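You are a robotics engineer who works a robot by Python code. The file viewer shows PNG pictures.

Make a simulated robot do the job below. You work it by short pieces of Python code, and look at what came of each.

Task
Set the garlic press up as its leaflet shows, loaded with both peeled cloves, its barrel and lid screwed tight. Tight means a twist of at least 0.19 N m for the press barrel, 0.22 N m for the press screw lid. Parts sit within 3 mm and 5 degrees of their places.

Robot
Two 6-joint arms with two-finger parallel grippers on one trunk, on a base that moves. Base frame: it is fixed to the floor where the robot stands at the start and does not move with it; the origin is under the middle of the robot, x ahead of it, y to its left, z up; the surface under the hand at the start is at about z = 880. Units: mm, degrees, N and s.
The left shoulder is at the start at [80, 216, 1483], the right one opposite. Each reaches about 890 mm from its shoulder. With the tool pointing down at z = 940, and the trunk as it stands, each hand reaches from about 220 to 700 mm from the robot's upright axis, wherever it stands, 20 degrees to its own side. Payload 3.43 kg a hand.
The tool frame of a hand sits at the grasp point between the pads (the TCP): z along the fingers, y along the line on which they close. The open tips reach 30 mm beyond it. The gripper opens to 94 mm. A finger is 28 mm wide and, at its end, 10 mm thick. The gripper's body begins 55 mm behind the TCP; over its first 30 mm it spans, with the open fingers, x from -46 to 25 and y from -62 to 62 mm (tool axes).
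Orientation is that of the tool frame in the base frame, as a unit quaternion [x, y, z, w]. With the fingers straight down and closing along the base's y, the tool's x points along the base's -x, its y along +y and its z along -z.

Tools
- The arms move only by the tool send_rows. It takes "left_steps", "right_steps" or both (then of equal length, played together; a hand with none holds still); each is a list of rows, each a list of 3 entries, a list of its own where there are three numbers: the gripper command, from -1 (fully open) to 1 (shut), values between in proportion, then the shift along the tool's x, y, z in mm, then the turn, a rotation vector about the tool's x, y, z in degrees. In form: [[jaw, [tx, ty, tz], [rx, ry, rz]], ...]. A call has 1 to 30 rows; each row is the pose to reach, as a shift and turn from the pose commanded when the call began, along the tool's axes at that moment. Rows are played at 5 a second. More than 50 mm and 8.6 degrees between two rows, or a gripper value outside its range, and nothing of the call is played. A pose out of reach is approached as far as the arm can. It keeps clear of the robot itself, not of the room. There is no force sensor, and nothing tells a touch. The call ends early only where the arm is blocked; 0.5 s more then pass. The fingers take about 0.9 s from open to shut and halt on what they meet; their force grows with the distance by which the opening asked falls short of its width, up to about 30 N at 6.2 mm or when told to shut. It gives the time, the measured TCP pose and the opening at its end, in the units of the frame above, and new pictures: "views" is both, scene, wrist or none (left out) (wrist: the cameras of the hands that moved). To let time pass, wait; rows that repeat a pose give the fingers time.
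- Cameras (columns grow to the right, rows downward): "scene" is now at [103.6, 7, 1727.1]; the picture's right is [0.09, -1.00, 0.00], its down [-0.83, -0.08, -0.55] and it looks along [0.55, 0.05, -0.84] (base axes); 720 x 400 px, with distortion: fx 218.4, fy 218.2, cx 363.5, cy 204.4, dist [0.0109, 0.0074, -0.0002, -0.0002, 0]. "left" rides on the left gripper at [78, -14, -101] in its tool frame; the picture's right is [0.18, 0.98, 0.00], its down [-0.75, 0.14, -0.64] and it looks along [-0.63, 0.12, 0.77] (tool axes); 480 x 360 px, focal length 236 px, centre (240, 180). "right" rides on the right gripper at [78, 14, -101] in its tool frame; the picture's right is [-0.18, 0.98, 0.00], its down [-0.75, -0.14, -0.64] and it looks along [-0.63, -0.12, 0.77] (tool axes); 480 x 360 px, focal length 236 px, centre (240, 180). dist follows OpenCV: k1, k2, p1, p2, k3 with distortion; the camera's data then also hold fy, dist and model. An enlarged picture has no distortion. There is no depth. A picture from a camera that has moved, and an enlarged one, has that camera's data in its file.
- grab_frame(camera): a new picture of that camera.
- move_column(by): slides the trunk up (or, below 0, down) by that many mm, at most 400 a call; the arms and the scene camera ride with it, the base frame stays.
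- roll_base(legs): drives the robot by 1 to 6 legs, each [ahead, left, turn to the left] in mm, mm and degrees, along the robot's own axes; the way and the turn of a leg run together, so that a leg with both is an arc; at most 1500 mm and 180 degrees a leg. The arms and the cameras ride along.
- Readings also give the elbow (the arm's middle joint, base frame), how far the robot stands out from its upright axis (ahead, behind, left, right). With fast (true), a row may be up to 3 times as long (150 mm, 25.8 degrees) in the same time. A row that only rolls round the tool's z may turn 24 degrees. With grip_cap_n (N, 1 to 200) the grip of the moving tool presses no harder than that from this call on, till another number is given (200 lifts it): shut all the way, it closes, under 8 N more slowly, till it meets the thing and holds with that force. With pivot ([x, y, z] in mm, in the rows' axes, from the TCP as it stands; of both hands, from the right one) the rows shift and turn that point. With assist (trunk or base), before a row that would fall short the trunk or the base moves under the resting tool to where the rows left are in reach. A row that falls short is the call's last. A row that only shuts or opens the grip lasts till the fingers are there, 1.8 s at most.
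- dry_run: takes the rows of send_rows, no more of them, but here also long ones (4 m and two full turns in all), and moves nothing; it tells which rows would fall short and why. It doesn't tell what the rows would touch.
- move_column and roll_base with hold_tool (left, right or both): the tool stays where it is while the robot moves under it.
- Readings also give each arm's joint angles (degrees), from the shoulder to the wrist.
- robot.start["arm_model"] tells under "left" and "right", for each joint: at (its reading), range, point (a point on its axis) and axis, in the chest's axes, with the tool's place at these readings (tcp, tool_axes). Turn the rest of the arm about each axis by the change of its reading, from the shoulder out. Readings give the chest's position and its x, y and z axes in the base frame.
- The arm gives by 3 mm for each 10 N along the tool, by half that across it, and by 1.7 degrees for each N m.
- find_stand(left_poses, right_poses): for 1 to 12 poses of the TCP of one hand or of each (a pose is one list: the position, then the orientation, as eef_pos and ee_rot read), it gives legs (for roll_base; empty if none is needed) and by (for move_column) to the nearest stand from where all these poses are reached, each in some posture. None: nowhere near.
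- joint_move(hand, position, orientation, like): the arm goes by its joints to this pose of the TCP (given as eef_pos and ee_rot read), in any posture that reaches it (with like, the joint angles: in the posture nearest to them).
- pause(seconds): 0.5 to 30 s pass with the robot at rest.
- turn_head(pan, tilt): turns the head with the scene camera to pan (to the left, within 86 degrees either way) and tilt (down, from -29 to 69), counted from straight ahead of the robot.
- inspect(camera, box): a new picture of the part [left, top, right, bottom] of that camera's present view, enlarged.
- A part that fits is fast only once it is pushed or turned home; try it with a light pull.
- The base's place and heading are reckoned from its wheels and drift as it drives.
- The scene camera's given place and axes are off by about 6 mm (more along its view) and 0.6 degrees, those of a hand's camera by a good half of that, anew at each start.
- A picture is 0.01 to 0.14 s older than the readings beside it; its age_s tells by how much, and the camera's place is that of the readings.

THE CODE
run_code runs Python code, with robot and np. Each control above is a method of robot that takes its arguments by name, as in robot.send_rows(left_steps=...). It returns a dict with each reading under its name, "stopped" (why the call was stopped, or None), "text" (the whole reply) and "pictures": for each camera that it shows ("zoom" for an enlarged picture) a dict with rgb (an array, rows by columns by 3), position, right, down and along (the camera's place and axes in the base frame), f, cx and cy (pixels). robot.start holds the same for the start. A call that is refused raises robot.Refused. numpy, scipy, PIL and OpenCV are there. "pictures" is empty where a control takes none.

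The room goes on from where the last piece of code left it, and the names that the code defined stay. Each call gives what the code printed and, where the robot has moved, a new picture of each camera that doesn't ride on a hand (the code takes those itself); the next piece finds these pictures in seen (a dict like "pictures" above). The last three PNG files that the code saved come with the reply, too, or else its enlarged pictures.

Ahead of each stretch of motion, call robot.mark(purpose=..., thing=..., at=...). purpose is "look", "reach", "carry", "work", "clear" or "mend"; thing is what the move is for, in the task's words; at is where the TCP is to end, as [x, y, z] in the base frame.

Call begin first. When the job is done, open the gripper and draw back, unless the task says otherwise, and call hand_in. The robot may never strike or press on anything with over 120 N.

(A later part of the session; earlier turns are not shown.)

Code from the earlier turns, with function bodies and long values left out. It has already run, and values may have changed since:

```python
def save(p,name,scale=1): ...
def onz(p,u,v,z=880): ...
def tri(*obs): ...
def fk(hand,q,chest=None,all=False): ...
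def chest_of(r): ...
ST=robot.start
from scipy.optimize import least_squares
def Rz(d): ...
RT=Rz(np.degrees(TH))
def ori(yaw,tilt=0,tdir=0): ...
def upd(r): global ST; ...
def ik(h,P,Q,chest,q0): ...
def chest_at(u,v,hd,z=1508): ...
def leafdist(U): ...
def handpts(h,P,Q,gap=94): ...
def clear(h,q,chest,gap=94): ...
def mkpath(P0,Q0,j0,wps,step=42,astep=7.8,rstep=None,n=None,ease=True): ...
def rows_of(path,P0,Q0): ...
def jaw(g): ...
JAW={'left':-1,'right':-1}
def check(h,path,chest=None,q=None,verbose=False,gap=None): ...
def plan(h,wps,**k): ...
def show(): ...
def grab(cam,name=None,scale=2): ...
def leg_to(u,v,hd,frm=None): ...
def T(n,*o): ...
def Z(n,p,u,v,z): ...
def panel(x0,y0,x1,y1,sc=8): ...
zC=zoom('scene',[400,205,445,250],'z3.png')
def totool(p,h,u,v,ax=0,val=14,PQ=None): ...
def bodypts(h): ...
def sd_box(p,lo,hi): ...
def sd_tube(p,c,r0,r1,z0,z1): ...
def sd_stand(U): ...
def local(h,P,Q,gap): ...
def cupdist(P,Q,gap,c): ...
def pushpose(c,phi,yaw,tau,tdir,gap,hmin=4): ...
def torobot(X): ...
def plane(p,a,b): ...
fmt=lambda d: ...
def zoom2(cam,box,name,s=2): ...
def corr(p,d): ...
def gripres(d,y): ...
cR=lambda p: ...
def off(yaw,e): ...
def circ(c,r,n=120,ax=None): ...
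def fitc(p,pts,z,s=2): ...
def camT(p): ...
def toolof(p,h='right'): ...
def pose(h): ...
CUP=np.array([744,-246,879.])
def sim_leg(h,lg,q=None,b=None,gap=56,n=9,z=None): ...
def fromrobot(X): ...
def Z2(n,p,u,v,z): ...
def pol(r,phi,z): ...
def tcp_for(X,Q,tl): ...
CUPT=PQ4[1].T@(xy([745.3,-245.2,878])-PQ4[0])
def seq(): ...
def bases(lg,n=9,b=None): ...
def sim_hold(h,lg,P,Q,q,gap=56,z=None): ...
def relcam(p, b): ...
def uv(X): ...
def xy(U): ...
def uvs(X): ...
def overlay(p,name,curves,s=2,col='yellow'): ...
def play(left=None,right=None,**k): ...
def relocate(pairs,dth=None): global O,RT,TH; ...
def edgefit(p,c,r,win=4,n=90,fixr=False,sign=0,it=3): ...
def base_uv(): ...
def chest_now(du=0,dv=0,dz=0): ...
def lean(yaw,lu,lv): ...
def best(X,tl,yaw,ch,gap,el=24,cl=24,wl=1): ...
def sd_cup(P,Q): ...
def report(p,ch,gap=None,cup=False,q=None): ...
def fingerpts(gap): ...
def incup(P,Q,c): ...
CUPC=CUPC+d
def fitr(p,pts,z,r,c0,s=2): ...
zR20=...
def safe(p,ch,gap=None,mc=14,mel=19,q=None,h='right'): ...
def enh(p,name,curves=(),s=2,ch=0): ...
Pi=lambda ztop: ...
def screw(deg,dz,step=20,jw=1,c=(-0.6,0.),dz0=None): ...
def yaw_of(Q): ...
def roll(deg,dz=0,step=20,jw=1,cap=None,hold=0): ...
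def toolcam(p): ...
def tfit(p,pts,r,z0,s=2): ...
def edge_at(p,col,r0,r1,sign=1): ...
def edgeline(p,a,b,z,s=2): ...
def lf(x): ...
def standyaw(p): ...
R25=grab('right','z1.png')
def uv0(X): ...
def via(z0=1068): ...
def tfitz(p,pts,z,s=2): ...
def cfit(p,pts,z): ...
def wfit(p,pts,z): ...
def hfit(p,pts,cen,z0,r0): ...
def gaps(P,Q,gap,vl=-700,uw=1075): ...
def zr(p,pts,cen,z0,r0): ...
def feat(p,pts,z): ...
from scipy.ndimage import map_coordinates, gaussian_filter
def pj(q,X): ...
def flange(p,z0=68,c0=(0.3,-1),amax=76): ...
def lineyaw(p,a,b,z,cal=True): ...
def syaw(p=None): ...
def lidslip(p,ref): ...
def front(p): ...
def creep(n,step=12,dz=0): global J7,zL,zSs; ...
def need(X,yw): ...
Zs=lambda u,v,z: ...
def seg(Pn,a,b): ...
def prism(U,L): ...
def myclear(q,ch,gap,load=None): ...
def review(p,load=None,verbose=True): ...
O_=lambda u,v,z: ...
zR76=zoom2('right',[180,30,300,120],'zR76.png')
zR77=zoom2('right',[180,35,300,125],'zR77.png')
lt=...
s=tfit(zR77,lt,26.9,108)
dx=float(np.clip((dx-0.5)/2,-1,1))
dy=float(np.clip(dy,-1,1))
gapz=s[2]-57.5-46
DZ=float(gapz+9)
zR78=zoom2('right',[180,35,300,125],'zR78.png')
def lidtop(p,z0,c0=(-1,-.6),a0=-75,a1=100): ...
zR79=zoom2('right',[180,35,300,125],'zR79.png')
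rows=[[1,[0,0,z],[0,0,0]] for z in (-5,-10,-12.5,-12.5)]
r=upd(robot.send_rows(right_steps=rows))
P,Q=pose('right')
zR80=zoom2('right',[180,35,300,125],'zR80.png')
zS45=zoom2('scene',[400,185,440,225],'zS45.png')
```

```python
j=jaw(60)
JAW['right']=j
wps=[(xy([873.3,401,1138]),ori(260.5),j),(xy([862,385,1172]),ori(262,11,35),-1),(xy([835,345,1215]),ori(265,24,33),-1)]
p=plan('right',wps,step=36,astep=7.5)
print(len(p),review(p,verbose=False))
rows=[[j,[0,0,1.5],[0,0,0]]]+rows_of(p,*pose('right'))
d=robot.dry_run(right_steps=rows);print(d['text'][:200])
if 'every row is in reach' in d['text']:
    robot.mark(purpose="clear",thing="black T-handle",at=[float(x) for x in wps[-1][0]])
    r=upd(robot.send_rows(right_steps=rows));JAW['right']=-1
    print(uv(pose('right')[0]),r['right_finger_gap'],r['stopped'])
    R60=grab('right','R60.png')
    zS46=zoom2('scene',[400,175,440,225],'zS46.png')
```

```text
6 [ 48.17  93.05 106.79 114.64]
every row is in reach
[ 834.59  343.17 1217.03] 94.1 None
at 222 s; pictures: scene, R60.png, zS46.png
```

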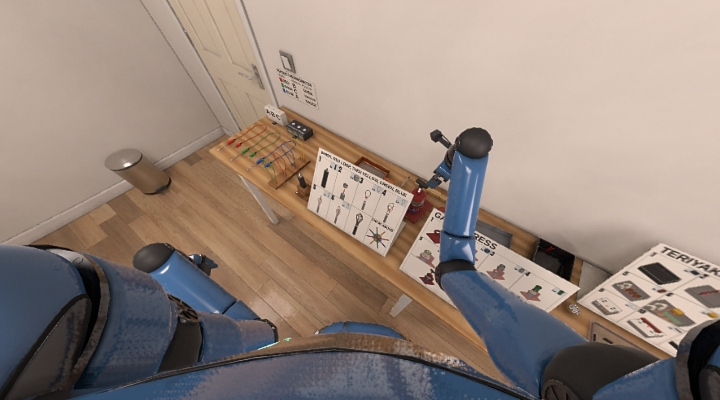

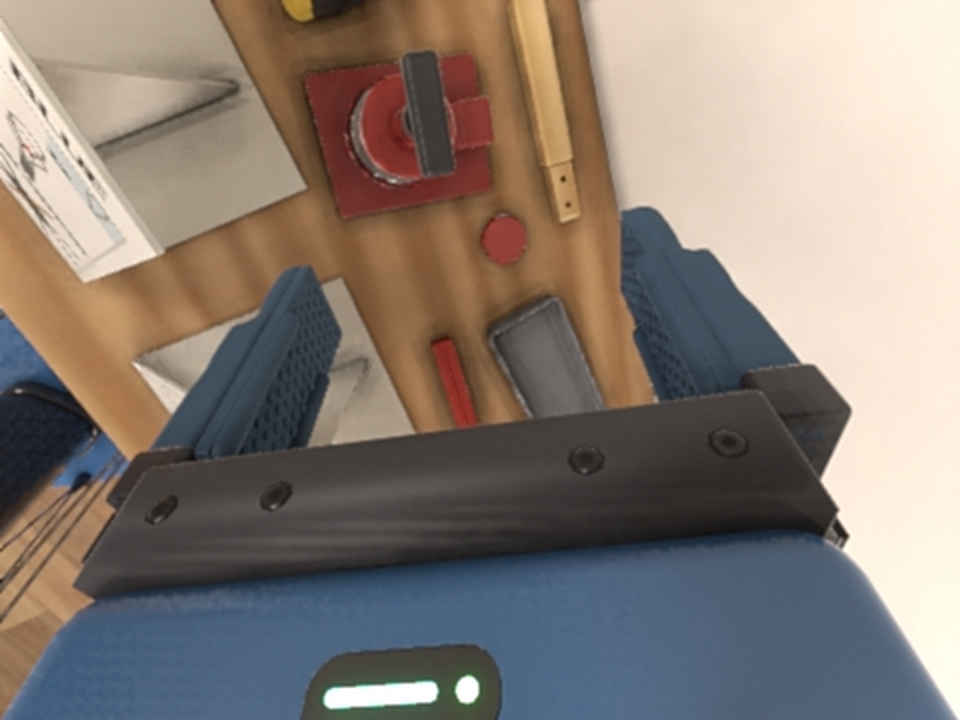

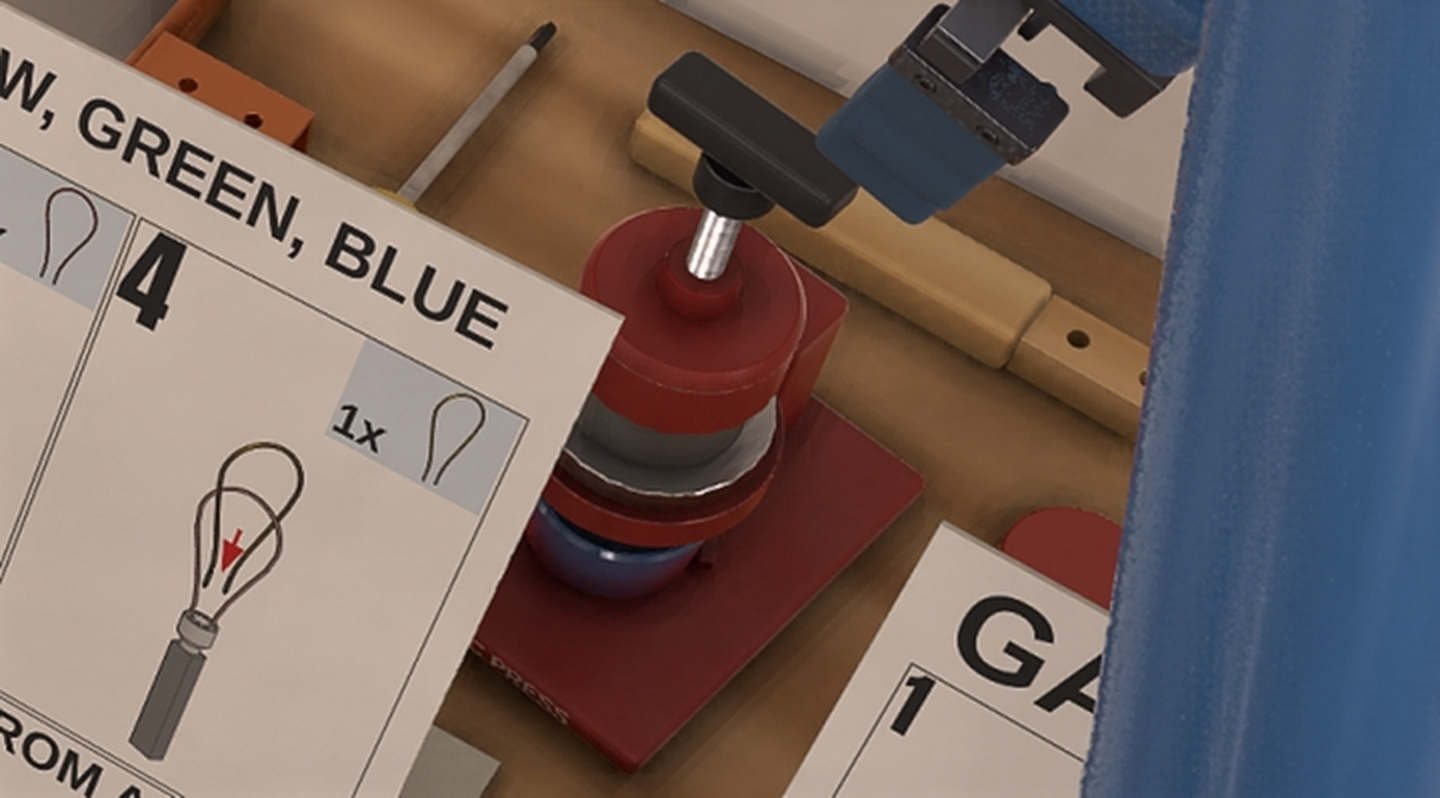

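```python
zR81=zoom2('right',[140,15,260,115],'zR81.png')
print('plate',lineyaw(R60,(305,75),(342,218),887)[0],lineyaw(R60,(342,218),(492,190),887)[0],lineyaw(R60,(305,73),(472,54),887)[0])
print('bar',lineyaw(R60,(401,62),(421,170),1077)[0],lineyaw(R60,(438,58),(455,168),1077)[0])
def sfit(p,pts,z):
    X=np.array([uv(onz(p,u/2,v/2,z))[:2] for u,v in pts])
    k=least_squares(lambda x:np.linalg.norm(X-x[:2],axis=1)-x[2],[X[:,0].mean()+15,X[:,1].mean(),28]);return np.r_[k.x,np.abs(k.fun).max()]
print('cup foot',[sfit(zS46,[(532,545),(548,572),(580,592),(620,599),(660,590),(688,567)],z) for z in (887,889)])
print('lid top',sfit(zS46,[(597,275),(612,235),(660,211),(760,238),(798,300),(785,345),(740,370),(690,371),(635,345)],1008.5))
print('flange',sfit(zS46,[(566,455),(595,478),(640,494),(690,496),(735,482),(765,455),(776,420)],959.5))
print('bar scene',lineyaw(zS46,(697,53),(855,180),1077,False)[0],lineyaw(zS46,(652,88),(822,211),1077,False)[0])
```

```text
plate -99.35 -9.12 -9.63
bar -99.38 -99.58
cup foot [array([864.56, 406.17,  24.81,   0.45]), array([863.23, 405.84,  24.75,   0.45])]
lid top [862.32 405.02  26.57   0.82]
flange [861.11 405.64  33.22   0.27]
bar scene -103.77 -99.86
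at 222 s; pictures: zR81.png
```

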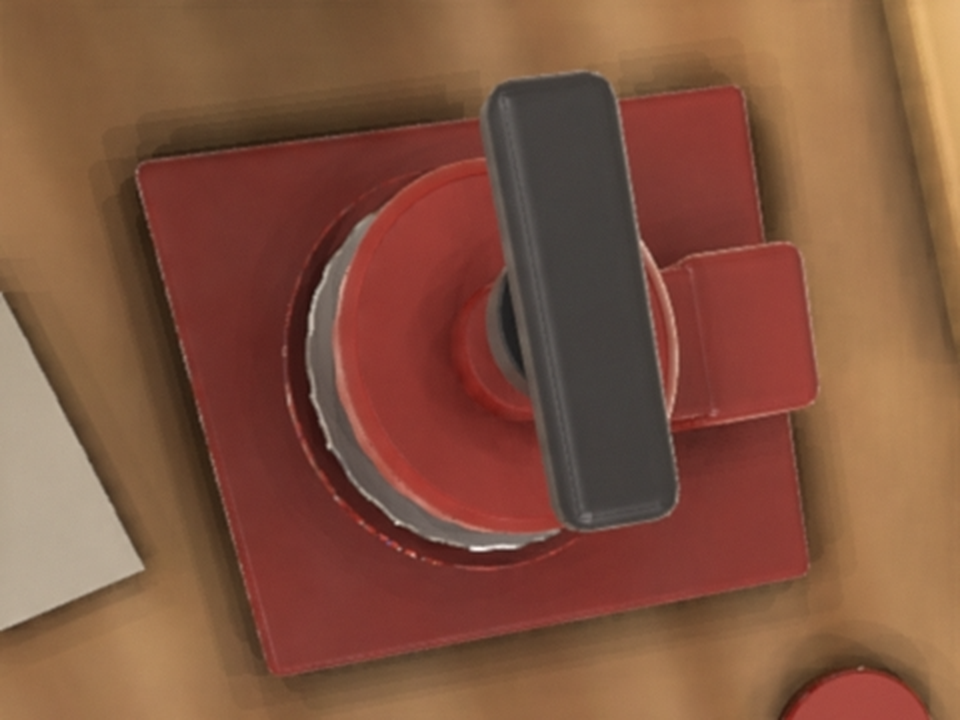

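```python
zS47=robot.inspect(camera='scene',box=[404,200,424,217])['pictures']['zoom']
from PIL import Image
im=zS47['rgb'].astype(float)/255;im=np.clip(im*1.9,0,1)**0.8
Image.fromarray((im*255).astype('uint8')).resize((im.shape[1]*2,im.shape[0]*2),Image.LANCZOS).save('zS47.png')
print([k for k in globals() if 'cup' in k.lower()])
```

```text
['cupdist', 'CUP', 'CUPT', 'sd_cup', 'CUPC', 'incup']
at 222 s; pictures: zS47.png
```

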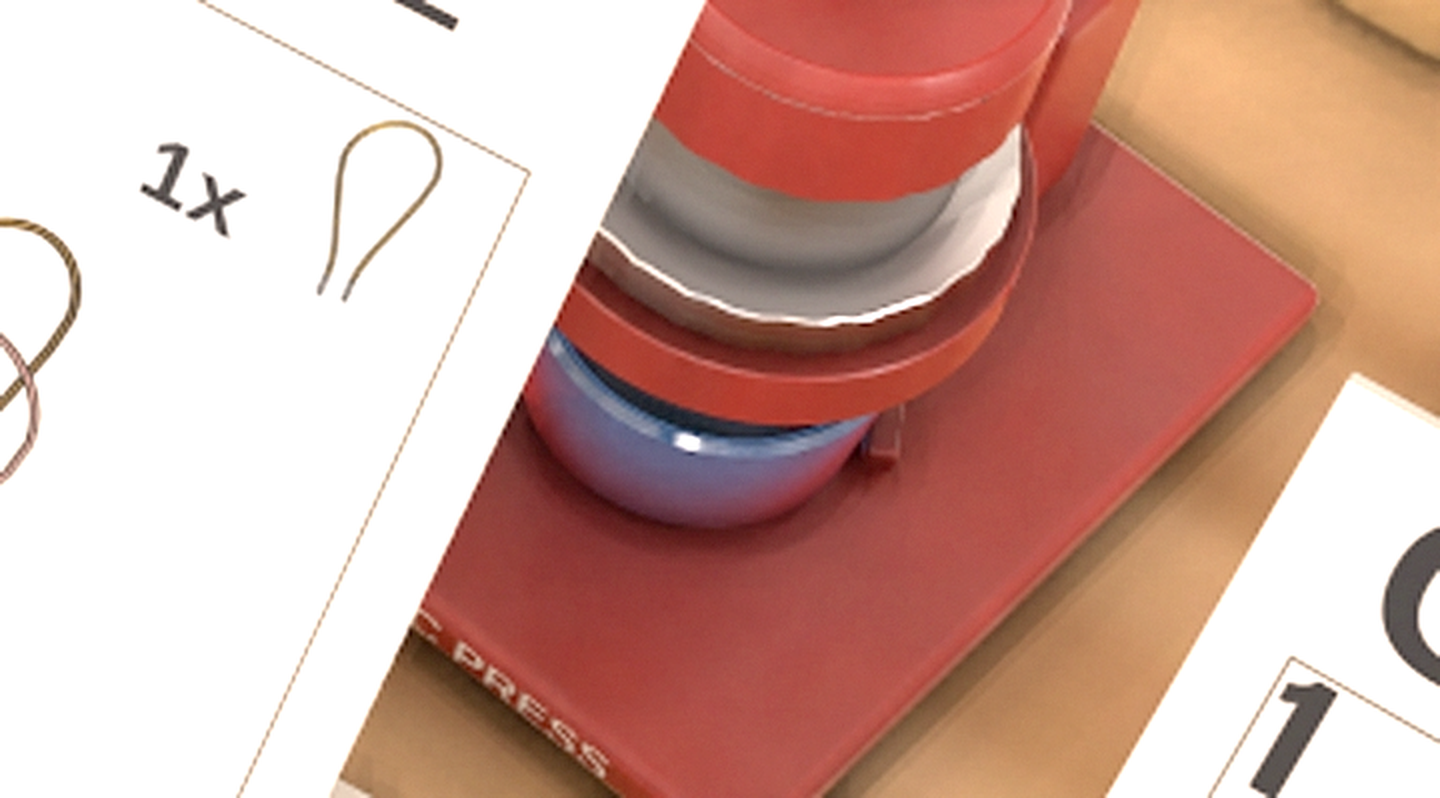

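```python
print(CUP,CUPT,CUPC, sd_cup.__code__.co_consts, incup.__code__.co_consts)
ring=[(578,285),(640,330),(720,365),(810,378),(890,367),(960,332),(1015,270),(1036,210)]
fl=[(602,230),(650,265),(705,300),(770,319),(825,323),(880,316),(940,290),(990,245),(1018,190)]
f=sfit(zS47,fl,959.5);print('flange',f)
for z in (948,950,952,954): print('ring',z,sfit(zS47,ring,z))
rim=[(552,338),(595,385),(650,422),(720,445),(790,446),(850,428)]
for z in (908,912,916): print('rim',z,sfit(zS47,rim,z))
foot=[(528,405),(555,455),(600,497),(660,523),(720,529),(780,517),(825,488),(855,452)]
for z in (887,889,891): print('foot',z,sfit(zS47,foot,z))
v=f[:2]-uv(zS47['position'])[:2];print(v/np.linalg.norm(v))
```

```text
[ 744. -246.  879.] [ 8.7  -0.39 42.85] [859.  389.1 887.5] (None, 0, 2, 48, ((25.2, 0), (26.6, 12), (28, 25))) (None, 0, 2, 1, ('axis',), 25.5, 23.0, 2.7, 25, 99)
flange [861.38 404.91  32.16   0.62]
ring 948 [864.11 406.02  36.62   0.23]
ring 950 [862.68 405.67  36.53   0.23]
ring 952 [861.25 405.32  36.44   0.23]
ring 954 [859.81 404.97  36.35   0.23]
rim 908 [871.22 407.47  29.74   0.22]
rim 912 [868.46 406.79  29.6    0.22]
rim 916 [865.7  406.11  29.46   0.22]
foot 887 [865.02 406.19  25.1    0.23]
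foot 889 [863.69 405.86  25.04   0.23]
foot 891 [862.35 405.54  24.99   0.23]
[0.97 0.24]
at 222 s; pictures: none, as the robot has not moved
```

```python
c=cR(zR81);W=lambda u,v,z:uv(onz(c,u/2,v/2,z))[:2]
def L(a,b): 
    d=(b-a)/np.linalg.norm(b-a);return a,np.array([-d[1],d[0]])
dist=lambda l,X:float((X-l[0])@l[1])
front=L(W(141,185,887),W(268,655,887));back=L(W(744,100,887),W(806,560,887));right=L(W(290,674,887),W(795,575,887));left=L(W(155,160,887),W(730,86,887))
flw=[(372,213),(335,258),(313,305),(308,360),(322,425),(352,480),(395,522),(440,543),(485,550),(530,544)]
rgw=[(395,177),(345,210),(305,270),(285,350),(292,415),(325,482),(380,540),(440,565),(490,568),(545,556)]
for nm,pts,zs in (('flange',flw,(956,959.5)),('ring',rgw,(948,952))):
    for z in zs:
        k=wfit(zR81,pts,z);print(nm,z,k,[round(dist(l,k[:2]),1) for l in (front,back,right,left)])
print('cam',uv(c['position']))
S=lambda u,v,z=887:uv(onz(zS47,u/2,v/2,z))[:2]
fs=L(S(425,600),S(685,795));bs_=L(S(1100,127),S(1305,281));rs=L(S(1300,305),S(800,780))
for z in (887,888.5):
    k=sfit(zS47,foot,z);print('cup',z,k,[round(dist(l,k[:2]),1) for l in (fs,bs_,rs)])
print('flange scene',[round(dist(l,f[:2]),1) for l in (fs,bs_,rs)])
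```

```text
flange 956 [873.25 401.23  32.99   0.27] [54.4, -83.6, 54.4, -54.5]
flange 959.5 [872.74 401.13  32.69   0.26] [53.9, -84.0, 54.2, -54.7]
ring 948 [872.85 401.26  36.84   0.58] [54.0, -84.0, 54.3, -54.5]
ring 952 [872.28 401.15  36.46   0.57] [53.5, -84.5, 54.2, -54.7]
cam [ 818.05  391.   1332.74]
cup 887 [865.02 406.19  25.1    0.23] [56.8, -80.7, -53.3]
cup 888.5 [864.02 405.95  25.06   0.23] [55.8, -81.7, -52.9]
flange scene [53.3, -84.1, -51.4]
at 222 s; pictures: none, as the robot has not moved
```

```python
from PIL import ImageDraw
pics=[(k,v) for k,v in globals().items() if isinstance(v,dict) and 'rgb' in v and 'position' in v and k[0] in 'zRSg' and not k.startswith('zL')]
names=[k for k,_ in pics];print(names)
i0=names.index('zR40');old=pics[:i0]
def sheet(lst,name,w=240,h=180,nc=8):
    nr=(len(lst)+nc-1)//nc;S_=Image.new('RGB',(w*nc,h*nr));d=ImageDraw.Draw(S_)
    for i,(k,v) in enumerate(lst):
        S_.paste(Image.fromarray(v['rgb']).resize((w,h)),((i%nc)*w,(i//nc)*h));d.text(((i%nc)*w+3,(i//nc)*h+3),k,fill=(255,255,0))
    S_.save(name)
print(len(old))
sheet(old[:48],'s1.png');sheet(old[48:96],'s2.png')
if len(old)>96: sheet(old[96:],'s3.png')
```

```text
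['S0', 'Rr', 'zR1', 'zR2', 'zS', 'zS2', 'zS3', 'zSt', 'S1', 'zR3', 'zS4', 'S2', 'zR4', 'zS5', 'zS6', 'zG', 'zG2', 'zC', 'zF', 'zF2', 'zB', 'zB2', 'zW', 'zW2', 'zW3', 'zA', 'zB_', 'zC_', 'R3', 'zR5', 'zS7', 'R4', 'zR6', 'R5', 'R6', 'zW4', 'zW5', 'zS8', 'zR7', 'zR8', 'zS9', 'R7', 'zR9', 'R8', 'zR10', 'zS10', 'zW6', 'S3', 'zR11', 'S4', 'R9', 'zR12', 'zS11', 'zR13', 'R10', 'zS12', 'zR14', 'R11', 'zR15', 'R12', 'zR16', 'R13', 'zR17', 'R14', 'zR18', 'zR19', 'R15', 'zR20', 'R16', 'zR21', 'R17', 'zR22', 'R18', 'zR23', 'zR24', 'zR25', 'R19', 'zR26', 'zS13', 'S5', 'R20', 'zR27', 'zS14', 'z_', 'R21', 'zR28', 'zS15', 'R22', 'zR29', 'zS16', 'R23', 'zR30', 'zS17', 'S6', 'zl', 'R24', 'zR31', 'zS18', 'R25', 'R26', 'S7', 'zS19', 'R27', 'zR32', 'zR33', 'R28', 'zR34', 'R29', 'zR35', 'zS20', 'zR36', 'R30', 'zR37', 'zS21', 'R31', 'zR38', 'zS22', 'R32', 'zR39', 'R33', 'zR40', 'zR42', 'zR43', 'zR44', 'g44', 'zR45', 'zR46', 'zR47', 'zR48', 'R50', 'zR51', 'zR52', 'zR53', 'zR54', 'R51', 'zR55', 'R52', 'zR56', 'R53', 'zR57', 'zR58', 'zR59', 'R54', 'R55', 'zS30', 'zR60', 'R56', 'zR61', 'zR62', 'zR63', 'zR64', 'R57', 'zR65', 'zR66', 'zS31', 'zR67', 'zS32', 'zR68', 'zS33', 'zR69', 'zS34', 'zSs', 'zR70', 'zS35', 'zS36', 'zprev', 'zS37', 'zR71', 'zR72', 'R58', 'zS38', 'zS39', 'zR73', 'zR74', 'zR75', 'zR76', 'R59', 'zS40', 'zR77', 'zS41', 'zR78', 'zS42', 'zR79', 'zS43', 'zR80', 'zS44', 'zS45', 'R60', 'zS46', 'zR81', 'zS47']
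120
at 222 s; pictures: s1.png, s2.png, s3.png
```

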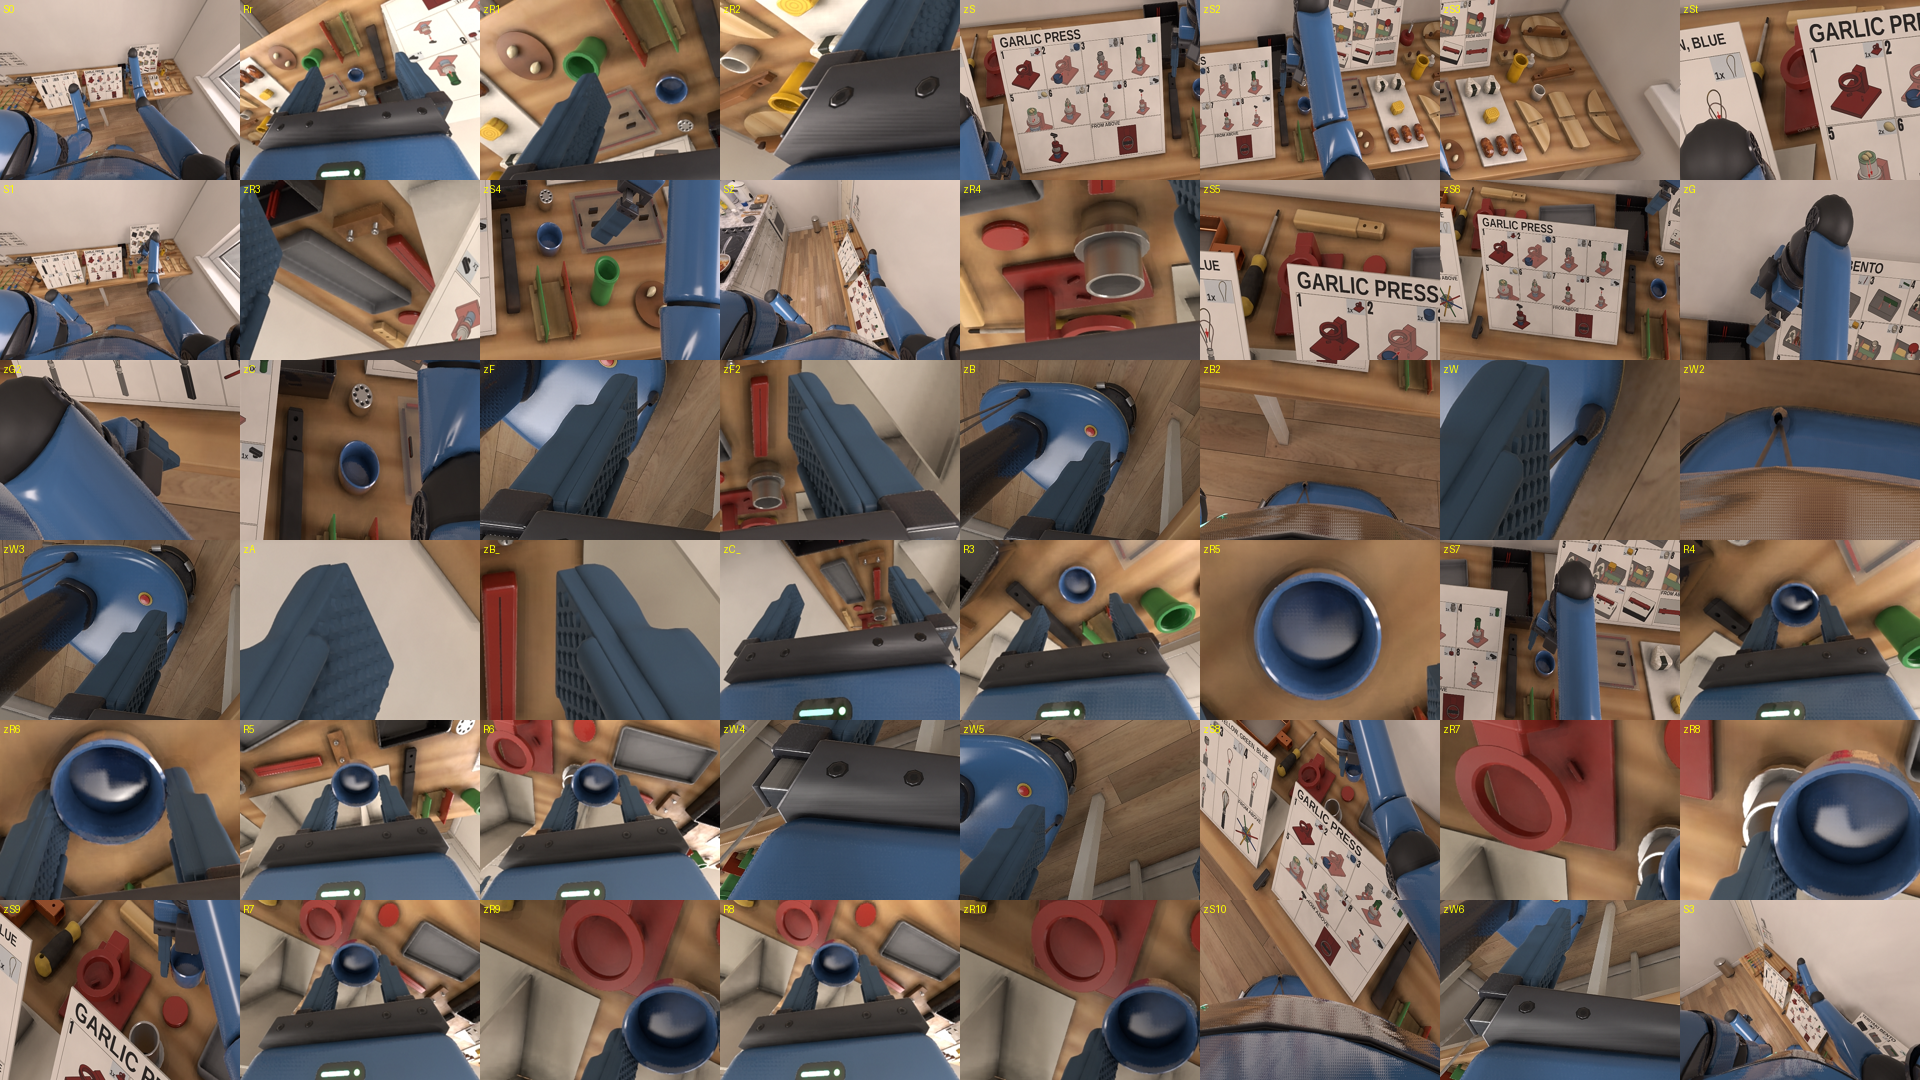

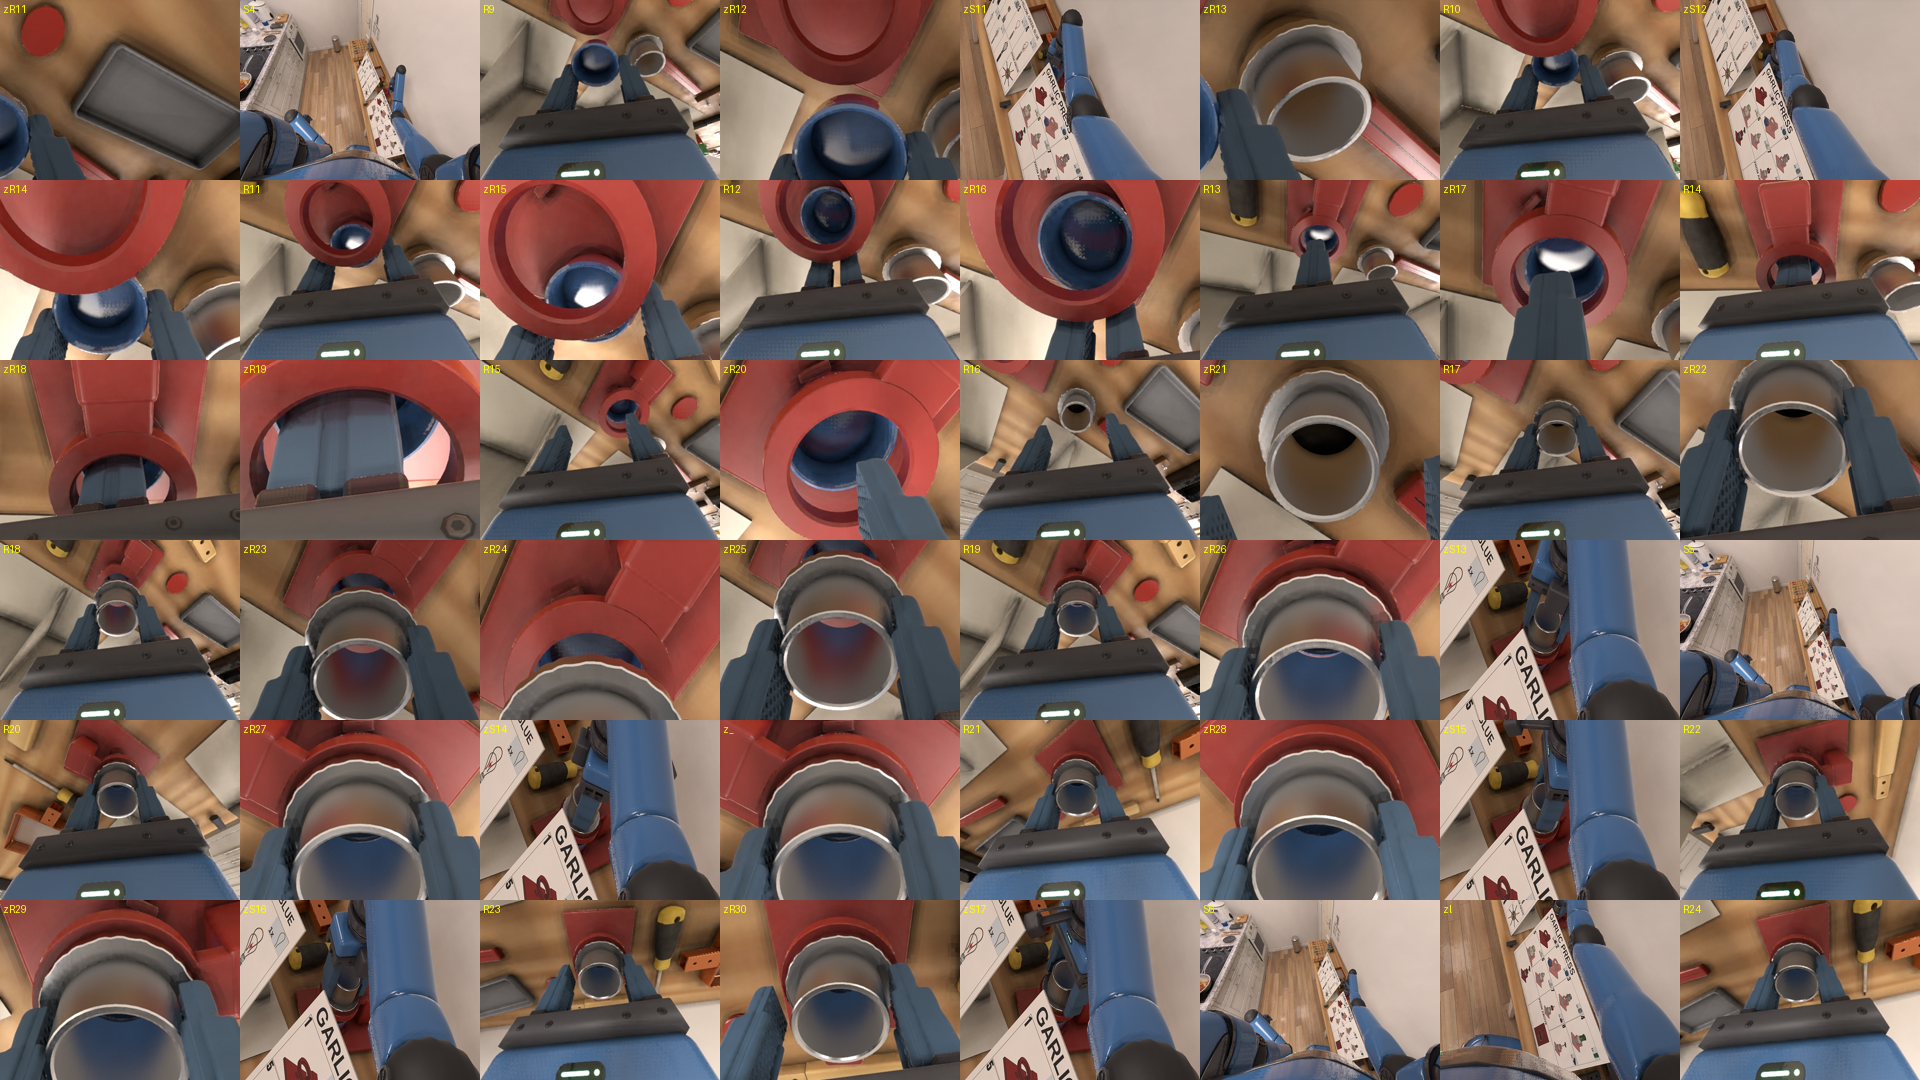

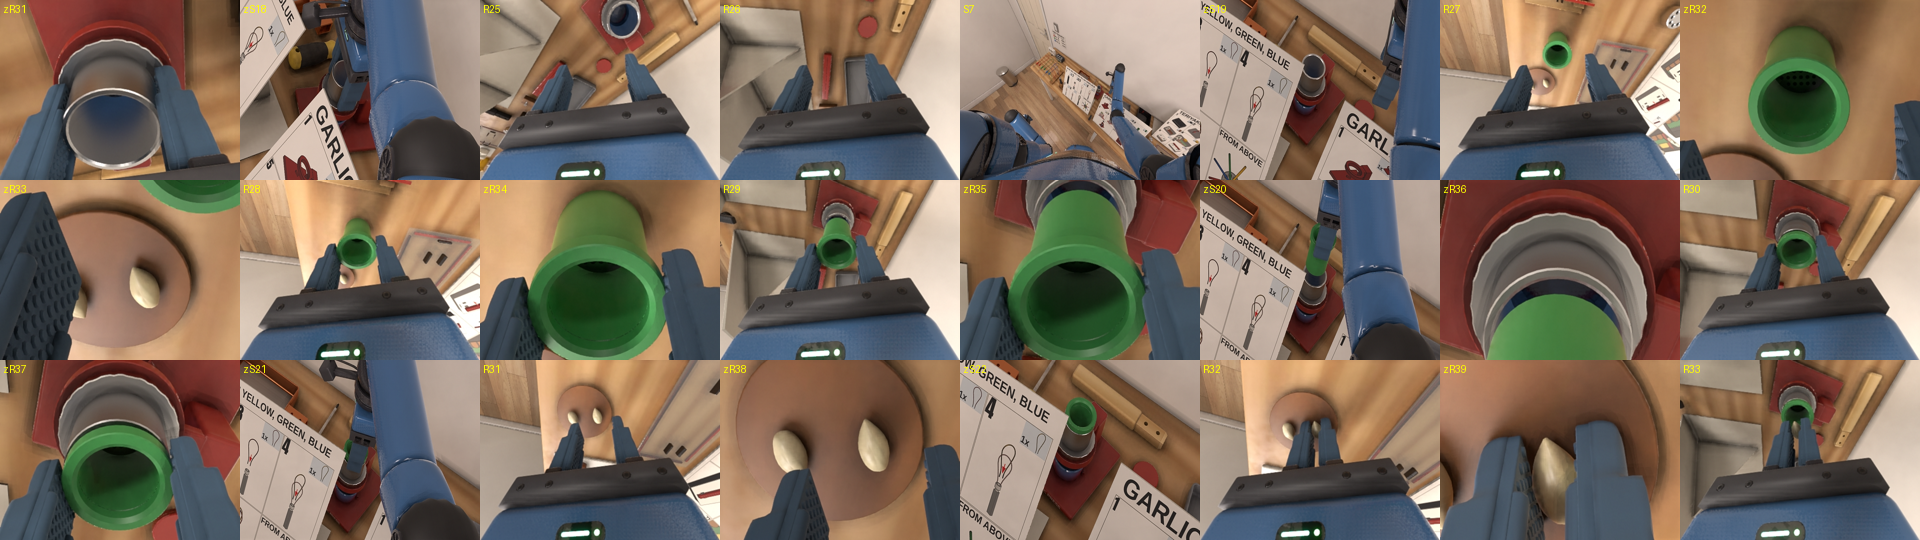

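```python
save(zC,'a.png',2);save(zR20,'b.png',2)
im=Image.fromarray(R25['rgb']).crop((220,0,340,90)).resize((960,720),Image.LANCZOS);im.save('c.png')
print(zC['rgb'].shape,zC['position'],zC['f'])
```

```text
(399, 720, 3) [ 308.5   37.1 1727.2] 1933.5
at 222 s; pictures: a.png, b.png, c.png
```

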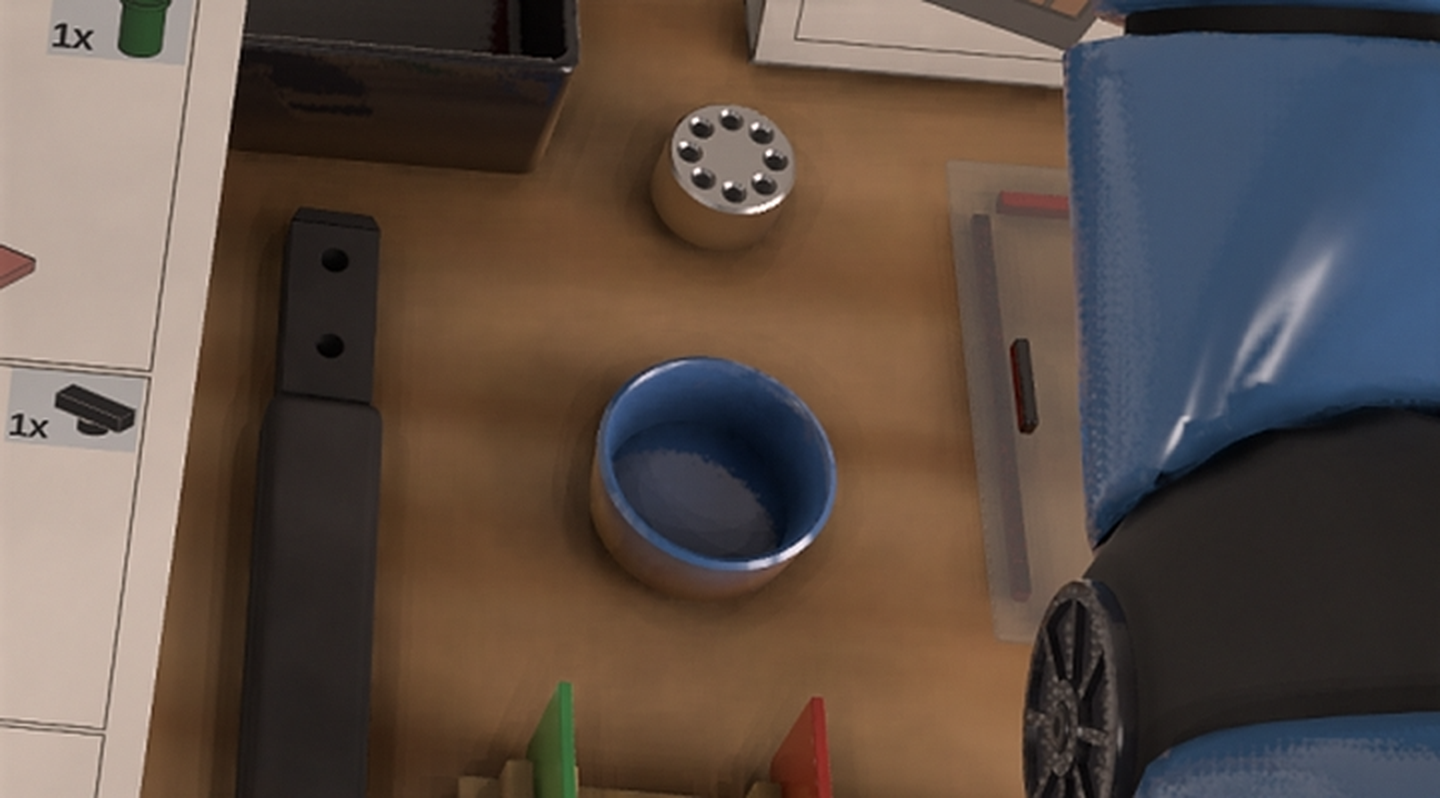

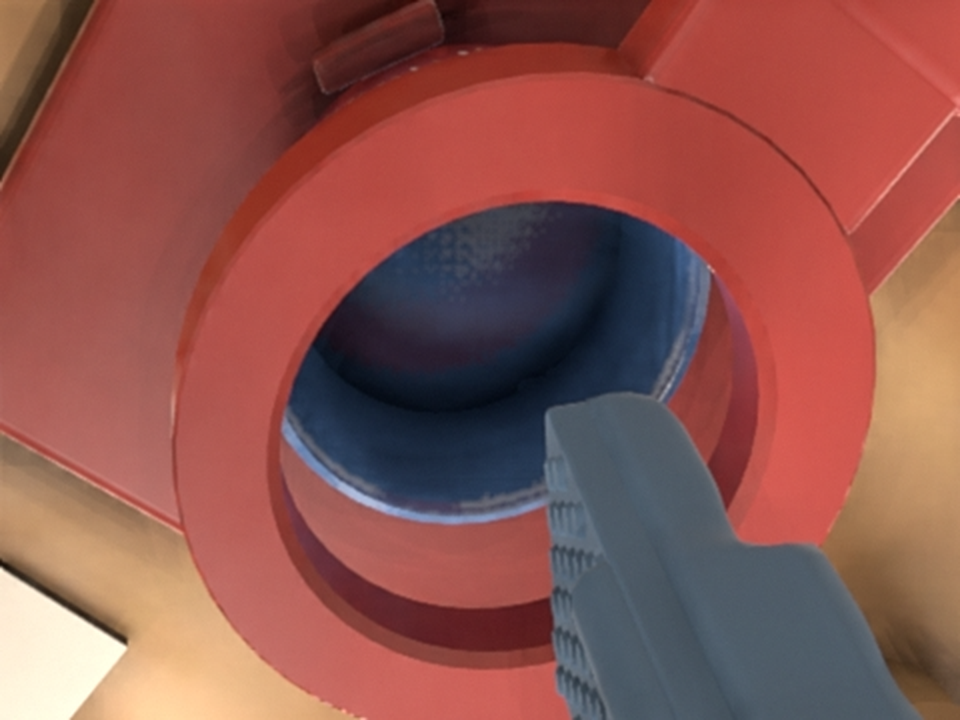

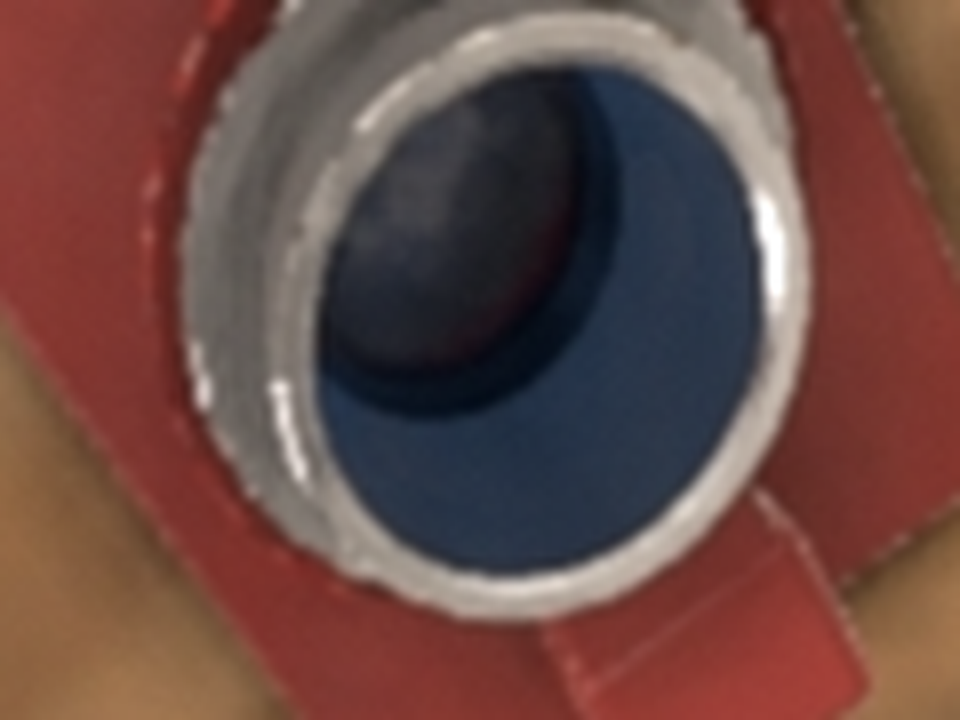

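```python
rimC=[(597,450),(612,397),(650,368),(700,357),(760,373),(810,412),(835,470),(828,515),(795,553),(745,571),(690,563),(635,527),(607,490)]
footC=[(591,500),(607,548),(645,582),(700,597),(750,590),(780,572)]
def szr(p,pts,cen,z0,r0):
    def f(x):
        X=np.array([uv(onz(p,u/2,v/2,x[0]))[:2] for u,v in pts]);return np.linalg.norm(X-cen,axis=1)-x[1]
    k=least_squares(f,[z0,r0]);return np.r_[k.x,np.abs(k.fun).max()]
k=sfit(zC,rimC,903);print(k,szr(zC,footC,k[:2],880,25),uv(zC['position']))
# wrist view through the ring, just after the cup was centred
ro=[(174,430),(190,320),(250,210),(340,130),(450,85),(560,72),(740,120),(830,205),(874,330),(862,450),(200,575),(280,680)]
ri=[(283,430),(310,470),(365,505),(450,523),(530,513),(670,405),(700,340),(711,280)]
for z in (950,952):
    a=wfit(zR20,ro,z);print('ring',z,a)
for z in (910,912,914): print('cup rim',z,wfit(zR20,ri,z))
print(uv(cR(zR20)['position']))
```

```text
[ 740.74 -239.73   27.77    0.55] [880.24  24.92   0.57] [ 311.33  -34.03 1727.2 ]
ring 950 [879.71 390.92  36.9    0.77]
ring 952 [880.15 391.83  36.44   0.76]
cup rim 910 [880.52 388.7   28.5    0.32]
cup rim 912 [880.86 389.45  28.21   0.32]
cup rim 914 [881.21 390.2   27.93   0.31]
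[ 915.24  464.69 1111.8 ]
at 222 s; pictures: none, as the robot has not moved
```

```python
def circ(p,c,r,z,a0=0,a1=360):
    a=np.radians(np.linspace(a0,a1,90));X=np.array([xy([c[0]+r*np.cos(t),c[1]+r*np.sin(t),z]) for t in a]);return pj(p,X)
def ov(p,items,crop,sc,name,gain=1.9):
    im=np.clip(p['rgb'].astype(float)/255*gain,0,1)**0.8
    I=Image.fromarray((im*255).astype('uint8')).crop(crop).resize(((crop[2]-crop[0])*sc,(crop[3]-crop[1])*sc),Image.BICUBIC);d=ImageDraw.Draw(I)
    for U,col in items:
        for u,v in (U-crop[:2])*sc: d.ellipse([u-1.3,v-1.3,u+1.3,v+1.3],fill=col)
    I.save(name)
AX=np.array([861.7,405.2]);vd=np.array([.97,.24])
it=[(circ(zS47,AX,36.5,951.5),(255,255,0)),(circ(zS47,AX,32.4,959.2),(255,255,0))]
for off,col in ((0,(0,255,0)),(3,(255,255,255))):
    it+=[(circ(zS47,AX+off*vd,24.9,888.8,90,290),col),(circ(zS47,AX+off*vd,27.8,911.6,90,290),col)]
ov(zS47,it,np.array([245,130,485,290]),5,'a.png')
k=sfit(zC,rimC,903)
ov(zC,[(circ(zC,k[:2],24.9,880.2,80,280),(0,255,0)),(circ(zC,k[:2],27.8,903),(0,255,0))],np.array([270,165,450,315]),6,'b.png',1.5)
```

```text
at 222 s; pictures: a.png, b.png
```

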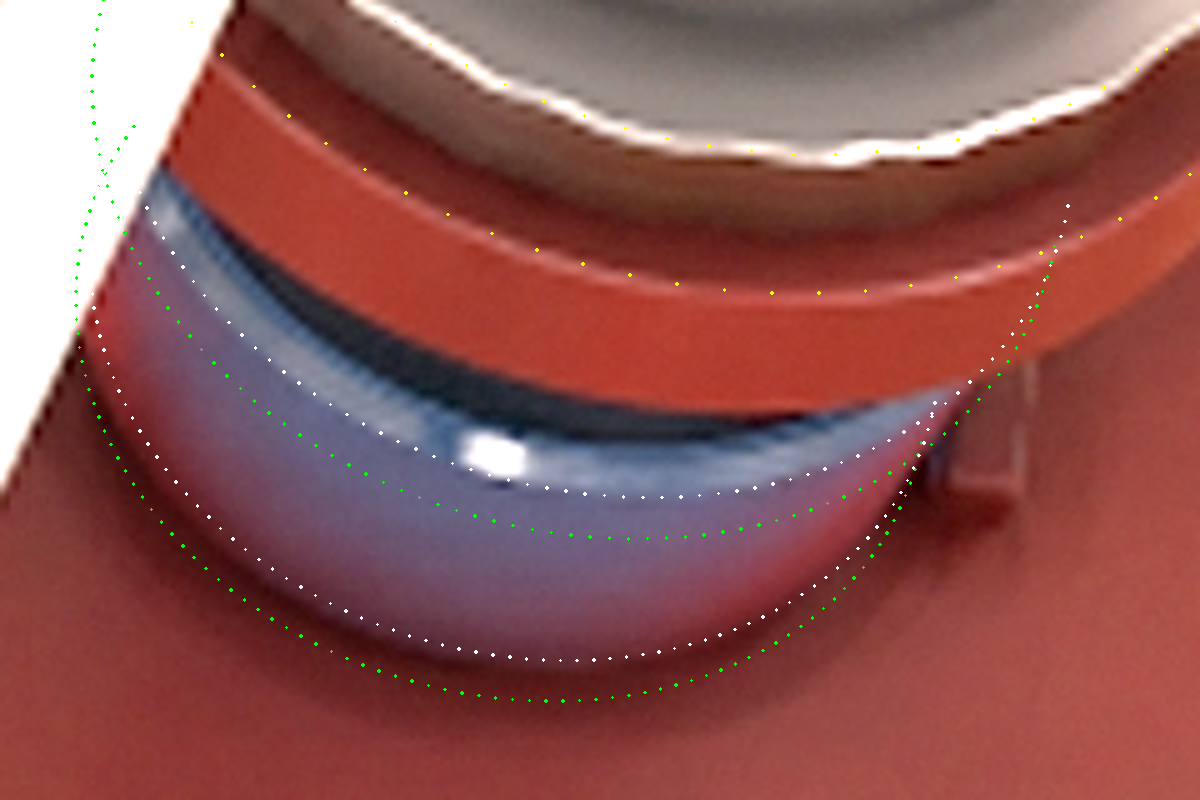

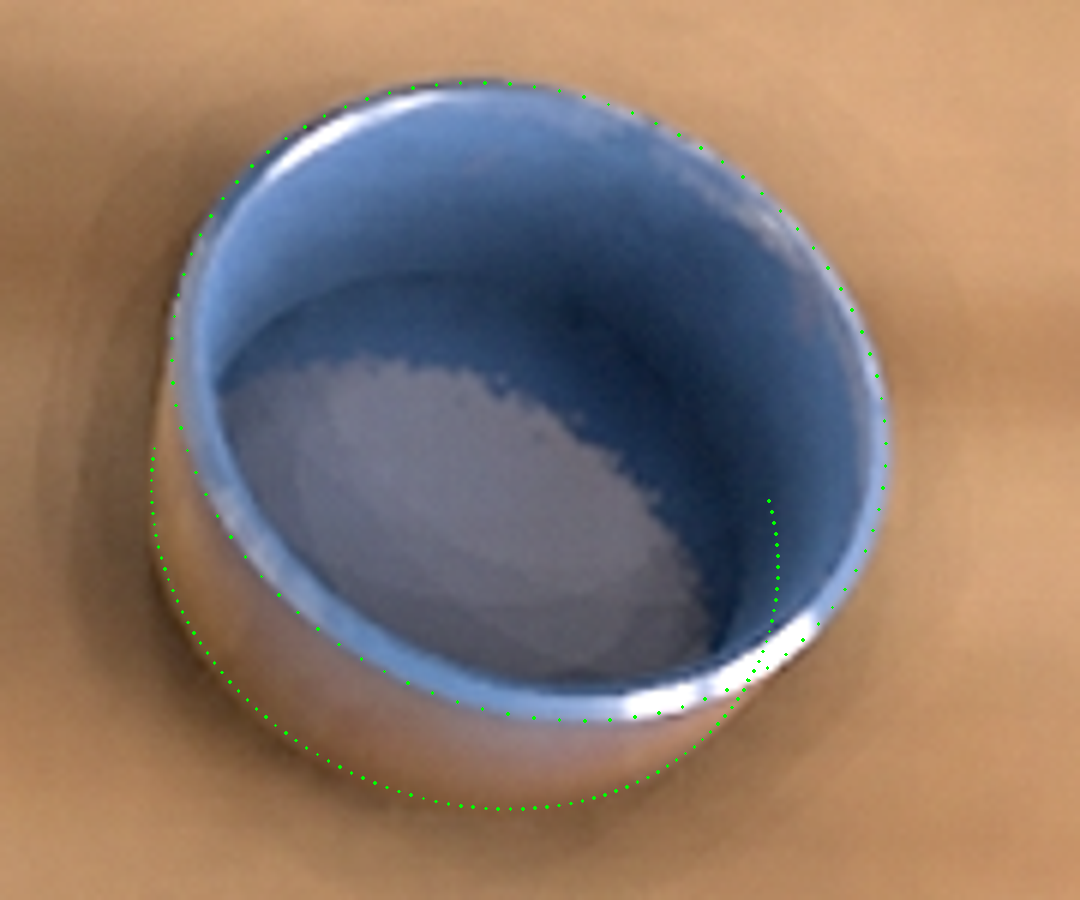

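```python
q0=np.array(ST['right_joint angles']);ch=chest_now();print(q0)
Cc=xy([873.3,402,895])
def view(P_,Q_):
    cam=P_+Q_@np.array([78,14,-101.]);d=Cc-cam;dt=Q_.T@d
    rt,dn,al=np.array([-.18,.98,0]),np.array([-.75,-.14,-.64]),np.array([-.63,-.12,.77]);du=RT.T@d
    return 'cam',uv(cam).round(),'az %.0f el %.0f dist %.0f px'%(np.degrees(np.arctan2(du[1],du[0])),np.degrees(np.arctan2(-du[2],np.hypot(*du[:2]))),np.linalg.norm(d)),(np.array([240+236*dt@rt/(dt@al),180+236*dt@dn/(dt@al)])).round()
for X,yw,t,td in [((860,170,1150),262,42,80),((865,180,1120),262,45,82),((870,190,1100),262,48,85),((870,160,1120),262,45,75),((875,200,1085),262,50,85)]:
    P_,Q_=xy(X),ori(yw,t,td);q,e=ik('right',P_,Q_,ch,q0);print(X,'e%.1f'%e,q.round(),myclear(q,ch,94)[0].round(),view(P_,Q_))
P_,Q_=xy((875,245,1090)),ori(81,4,25);q,e=ik('right',P_,Q_,ch,np.r_[q0[:6],-50]);print('e%.1f'%e,q.round(),myclear(q,ch,94)[0].round(),view(P_,Q_))
```

```text
[  -0.4   27.4    0.   108.7    0.3 -111.8  127.3]
(860, 170, 1150) e0.0 [  35.   20.    0.  100.   44. -108.  113.] [ 45.  52.  91. 125.] ('cam', array([ 869.,  159., 1278.]), 'az 89 el 58 dist 453 px', array([224.,  48.]))
(865, 180, 1120) e0.0 [  35.   19.    0.   94.   46. -103.  110.] [ 45.  30.  76. 128.] ('cam', array([ 877.,  162., 1247.]), 'az 91 el 56 dist 426 px', array([227.,  54.]))
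(870, 190, 1100) e0.0 [  34.   20.    0.   87.   49. -100.  107.] [ 47.  13.  75. 125.] ('cam', array([ 886.,  165., 1225.]), 'az 93 el 54 dist 406 px', array([232.,  62.]))
(870, 160, 1120) e0.0 [  37.   18.    0.   96.   45. -100.  107.] [ 43.  32.  71. 134.] ('cam', array([ 870.,  144., 1247.]), 'az 89 el 54 dist 437 px', array([203.,  46.]))
(875, 200, 1085) e0.0 [ 34.  20.   0.  83.  50. -97. 105.] [ 49.   0.  75. 124.] ('cam', array([ 891.,  171., 1209.]), 'az 94 el 54 dist 390 px', array([230.,  70.]))
e0.0 [  11.   28.    0.   85.    0. -109.  -61.] [ 56.  50.  92. 110.] ('cam', array([ 843.,  167., 1187.]), 'az 83 el 51 dist 376 px', array([281., 163.]))
at 222 s; pictures: none, as the robot has not moved
```

```python
p=plan('right',[(xy([852,255,1195]),ori(263,31,60),-1),(xy([860,168,1152]),ori(262,42,80),-1)],step=40,astep=7.5)
w=review(p);d=robot.dry_run(right_steps=rows_of(p,*pose('right')));print(w,d['text'][:200])
if w.min()>30 and 'every row is in reach' in d['text']:
    robot.mark(purpose="look",thing="blue cup",at=[float(x) for x in p[-1][0]])
    r=play(right=p)
    R61=grab('right','R61.png')
    U=pj(cR(R61),xy([873.3,402,915]))[0];print(U)
    zR82=zoom2('right',[U[0]-40,max(U[1]-30,0),U[0]+40,max(U[1]-30,0)+60],'zR82.png')
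```

```text
[ 839.  326. 1214.] e0.0 [   3.   26.    0.  110.    5. -111.  127.] [ 55. 112. 140. 125.]
[ 846.  294. 1207.] e0.0 [  10.   24.    0.  111.   13. -110.  125.] [ 55. 103. 134. 122.]
[ 851.  262. 1197.] e0.0 [  16.   22.    0.  111.   21. -109.  123.] [ 56.  94. 126. 123.]
[ 855.  231. 1186.] e0.0 [  23.   21.    0.  109.   30. -108.  121.] [ 55.  83. 117. 123.]
[ 858.  201. 1171.] e0.0 [  29.   20.    0.  106.   37. -108.  118.] [ 53.  71. 106. 124.]
[ 860.  178. 1158.] e0.0 [  33.   20.    0.  102.   42. -108.  115.] [ 47.  59.  97. 125.]
[ 860.  168. 1152.] e0.0 [  35.   20.    0.  100.   44. -108.  113.] [ 45.  53.  92. 125.]
[ 45.08  53.27  92.28 122.41] every row is in reach
right at [ 860.41  171.07 1151.05] err [ 0.41  3.07 -0.95] rot err [0.05 0.15 0.34] gap 94.1 q [35.0, 20.2, 0.0, 99.5, 44.3, -107.8, 113.0] chest z 1507.5
[219.93  37.66]
at 224 s; pictures: scene, R61.png, zR82.png
```

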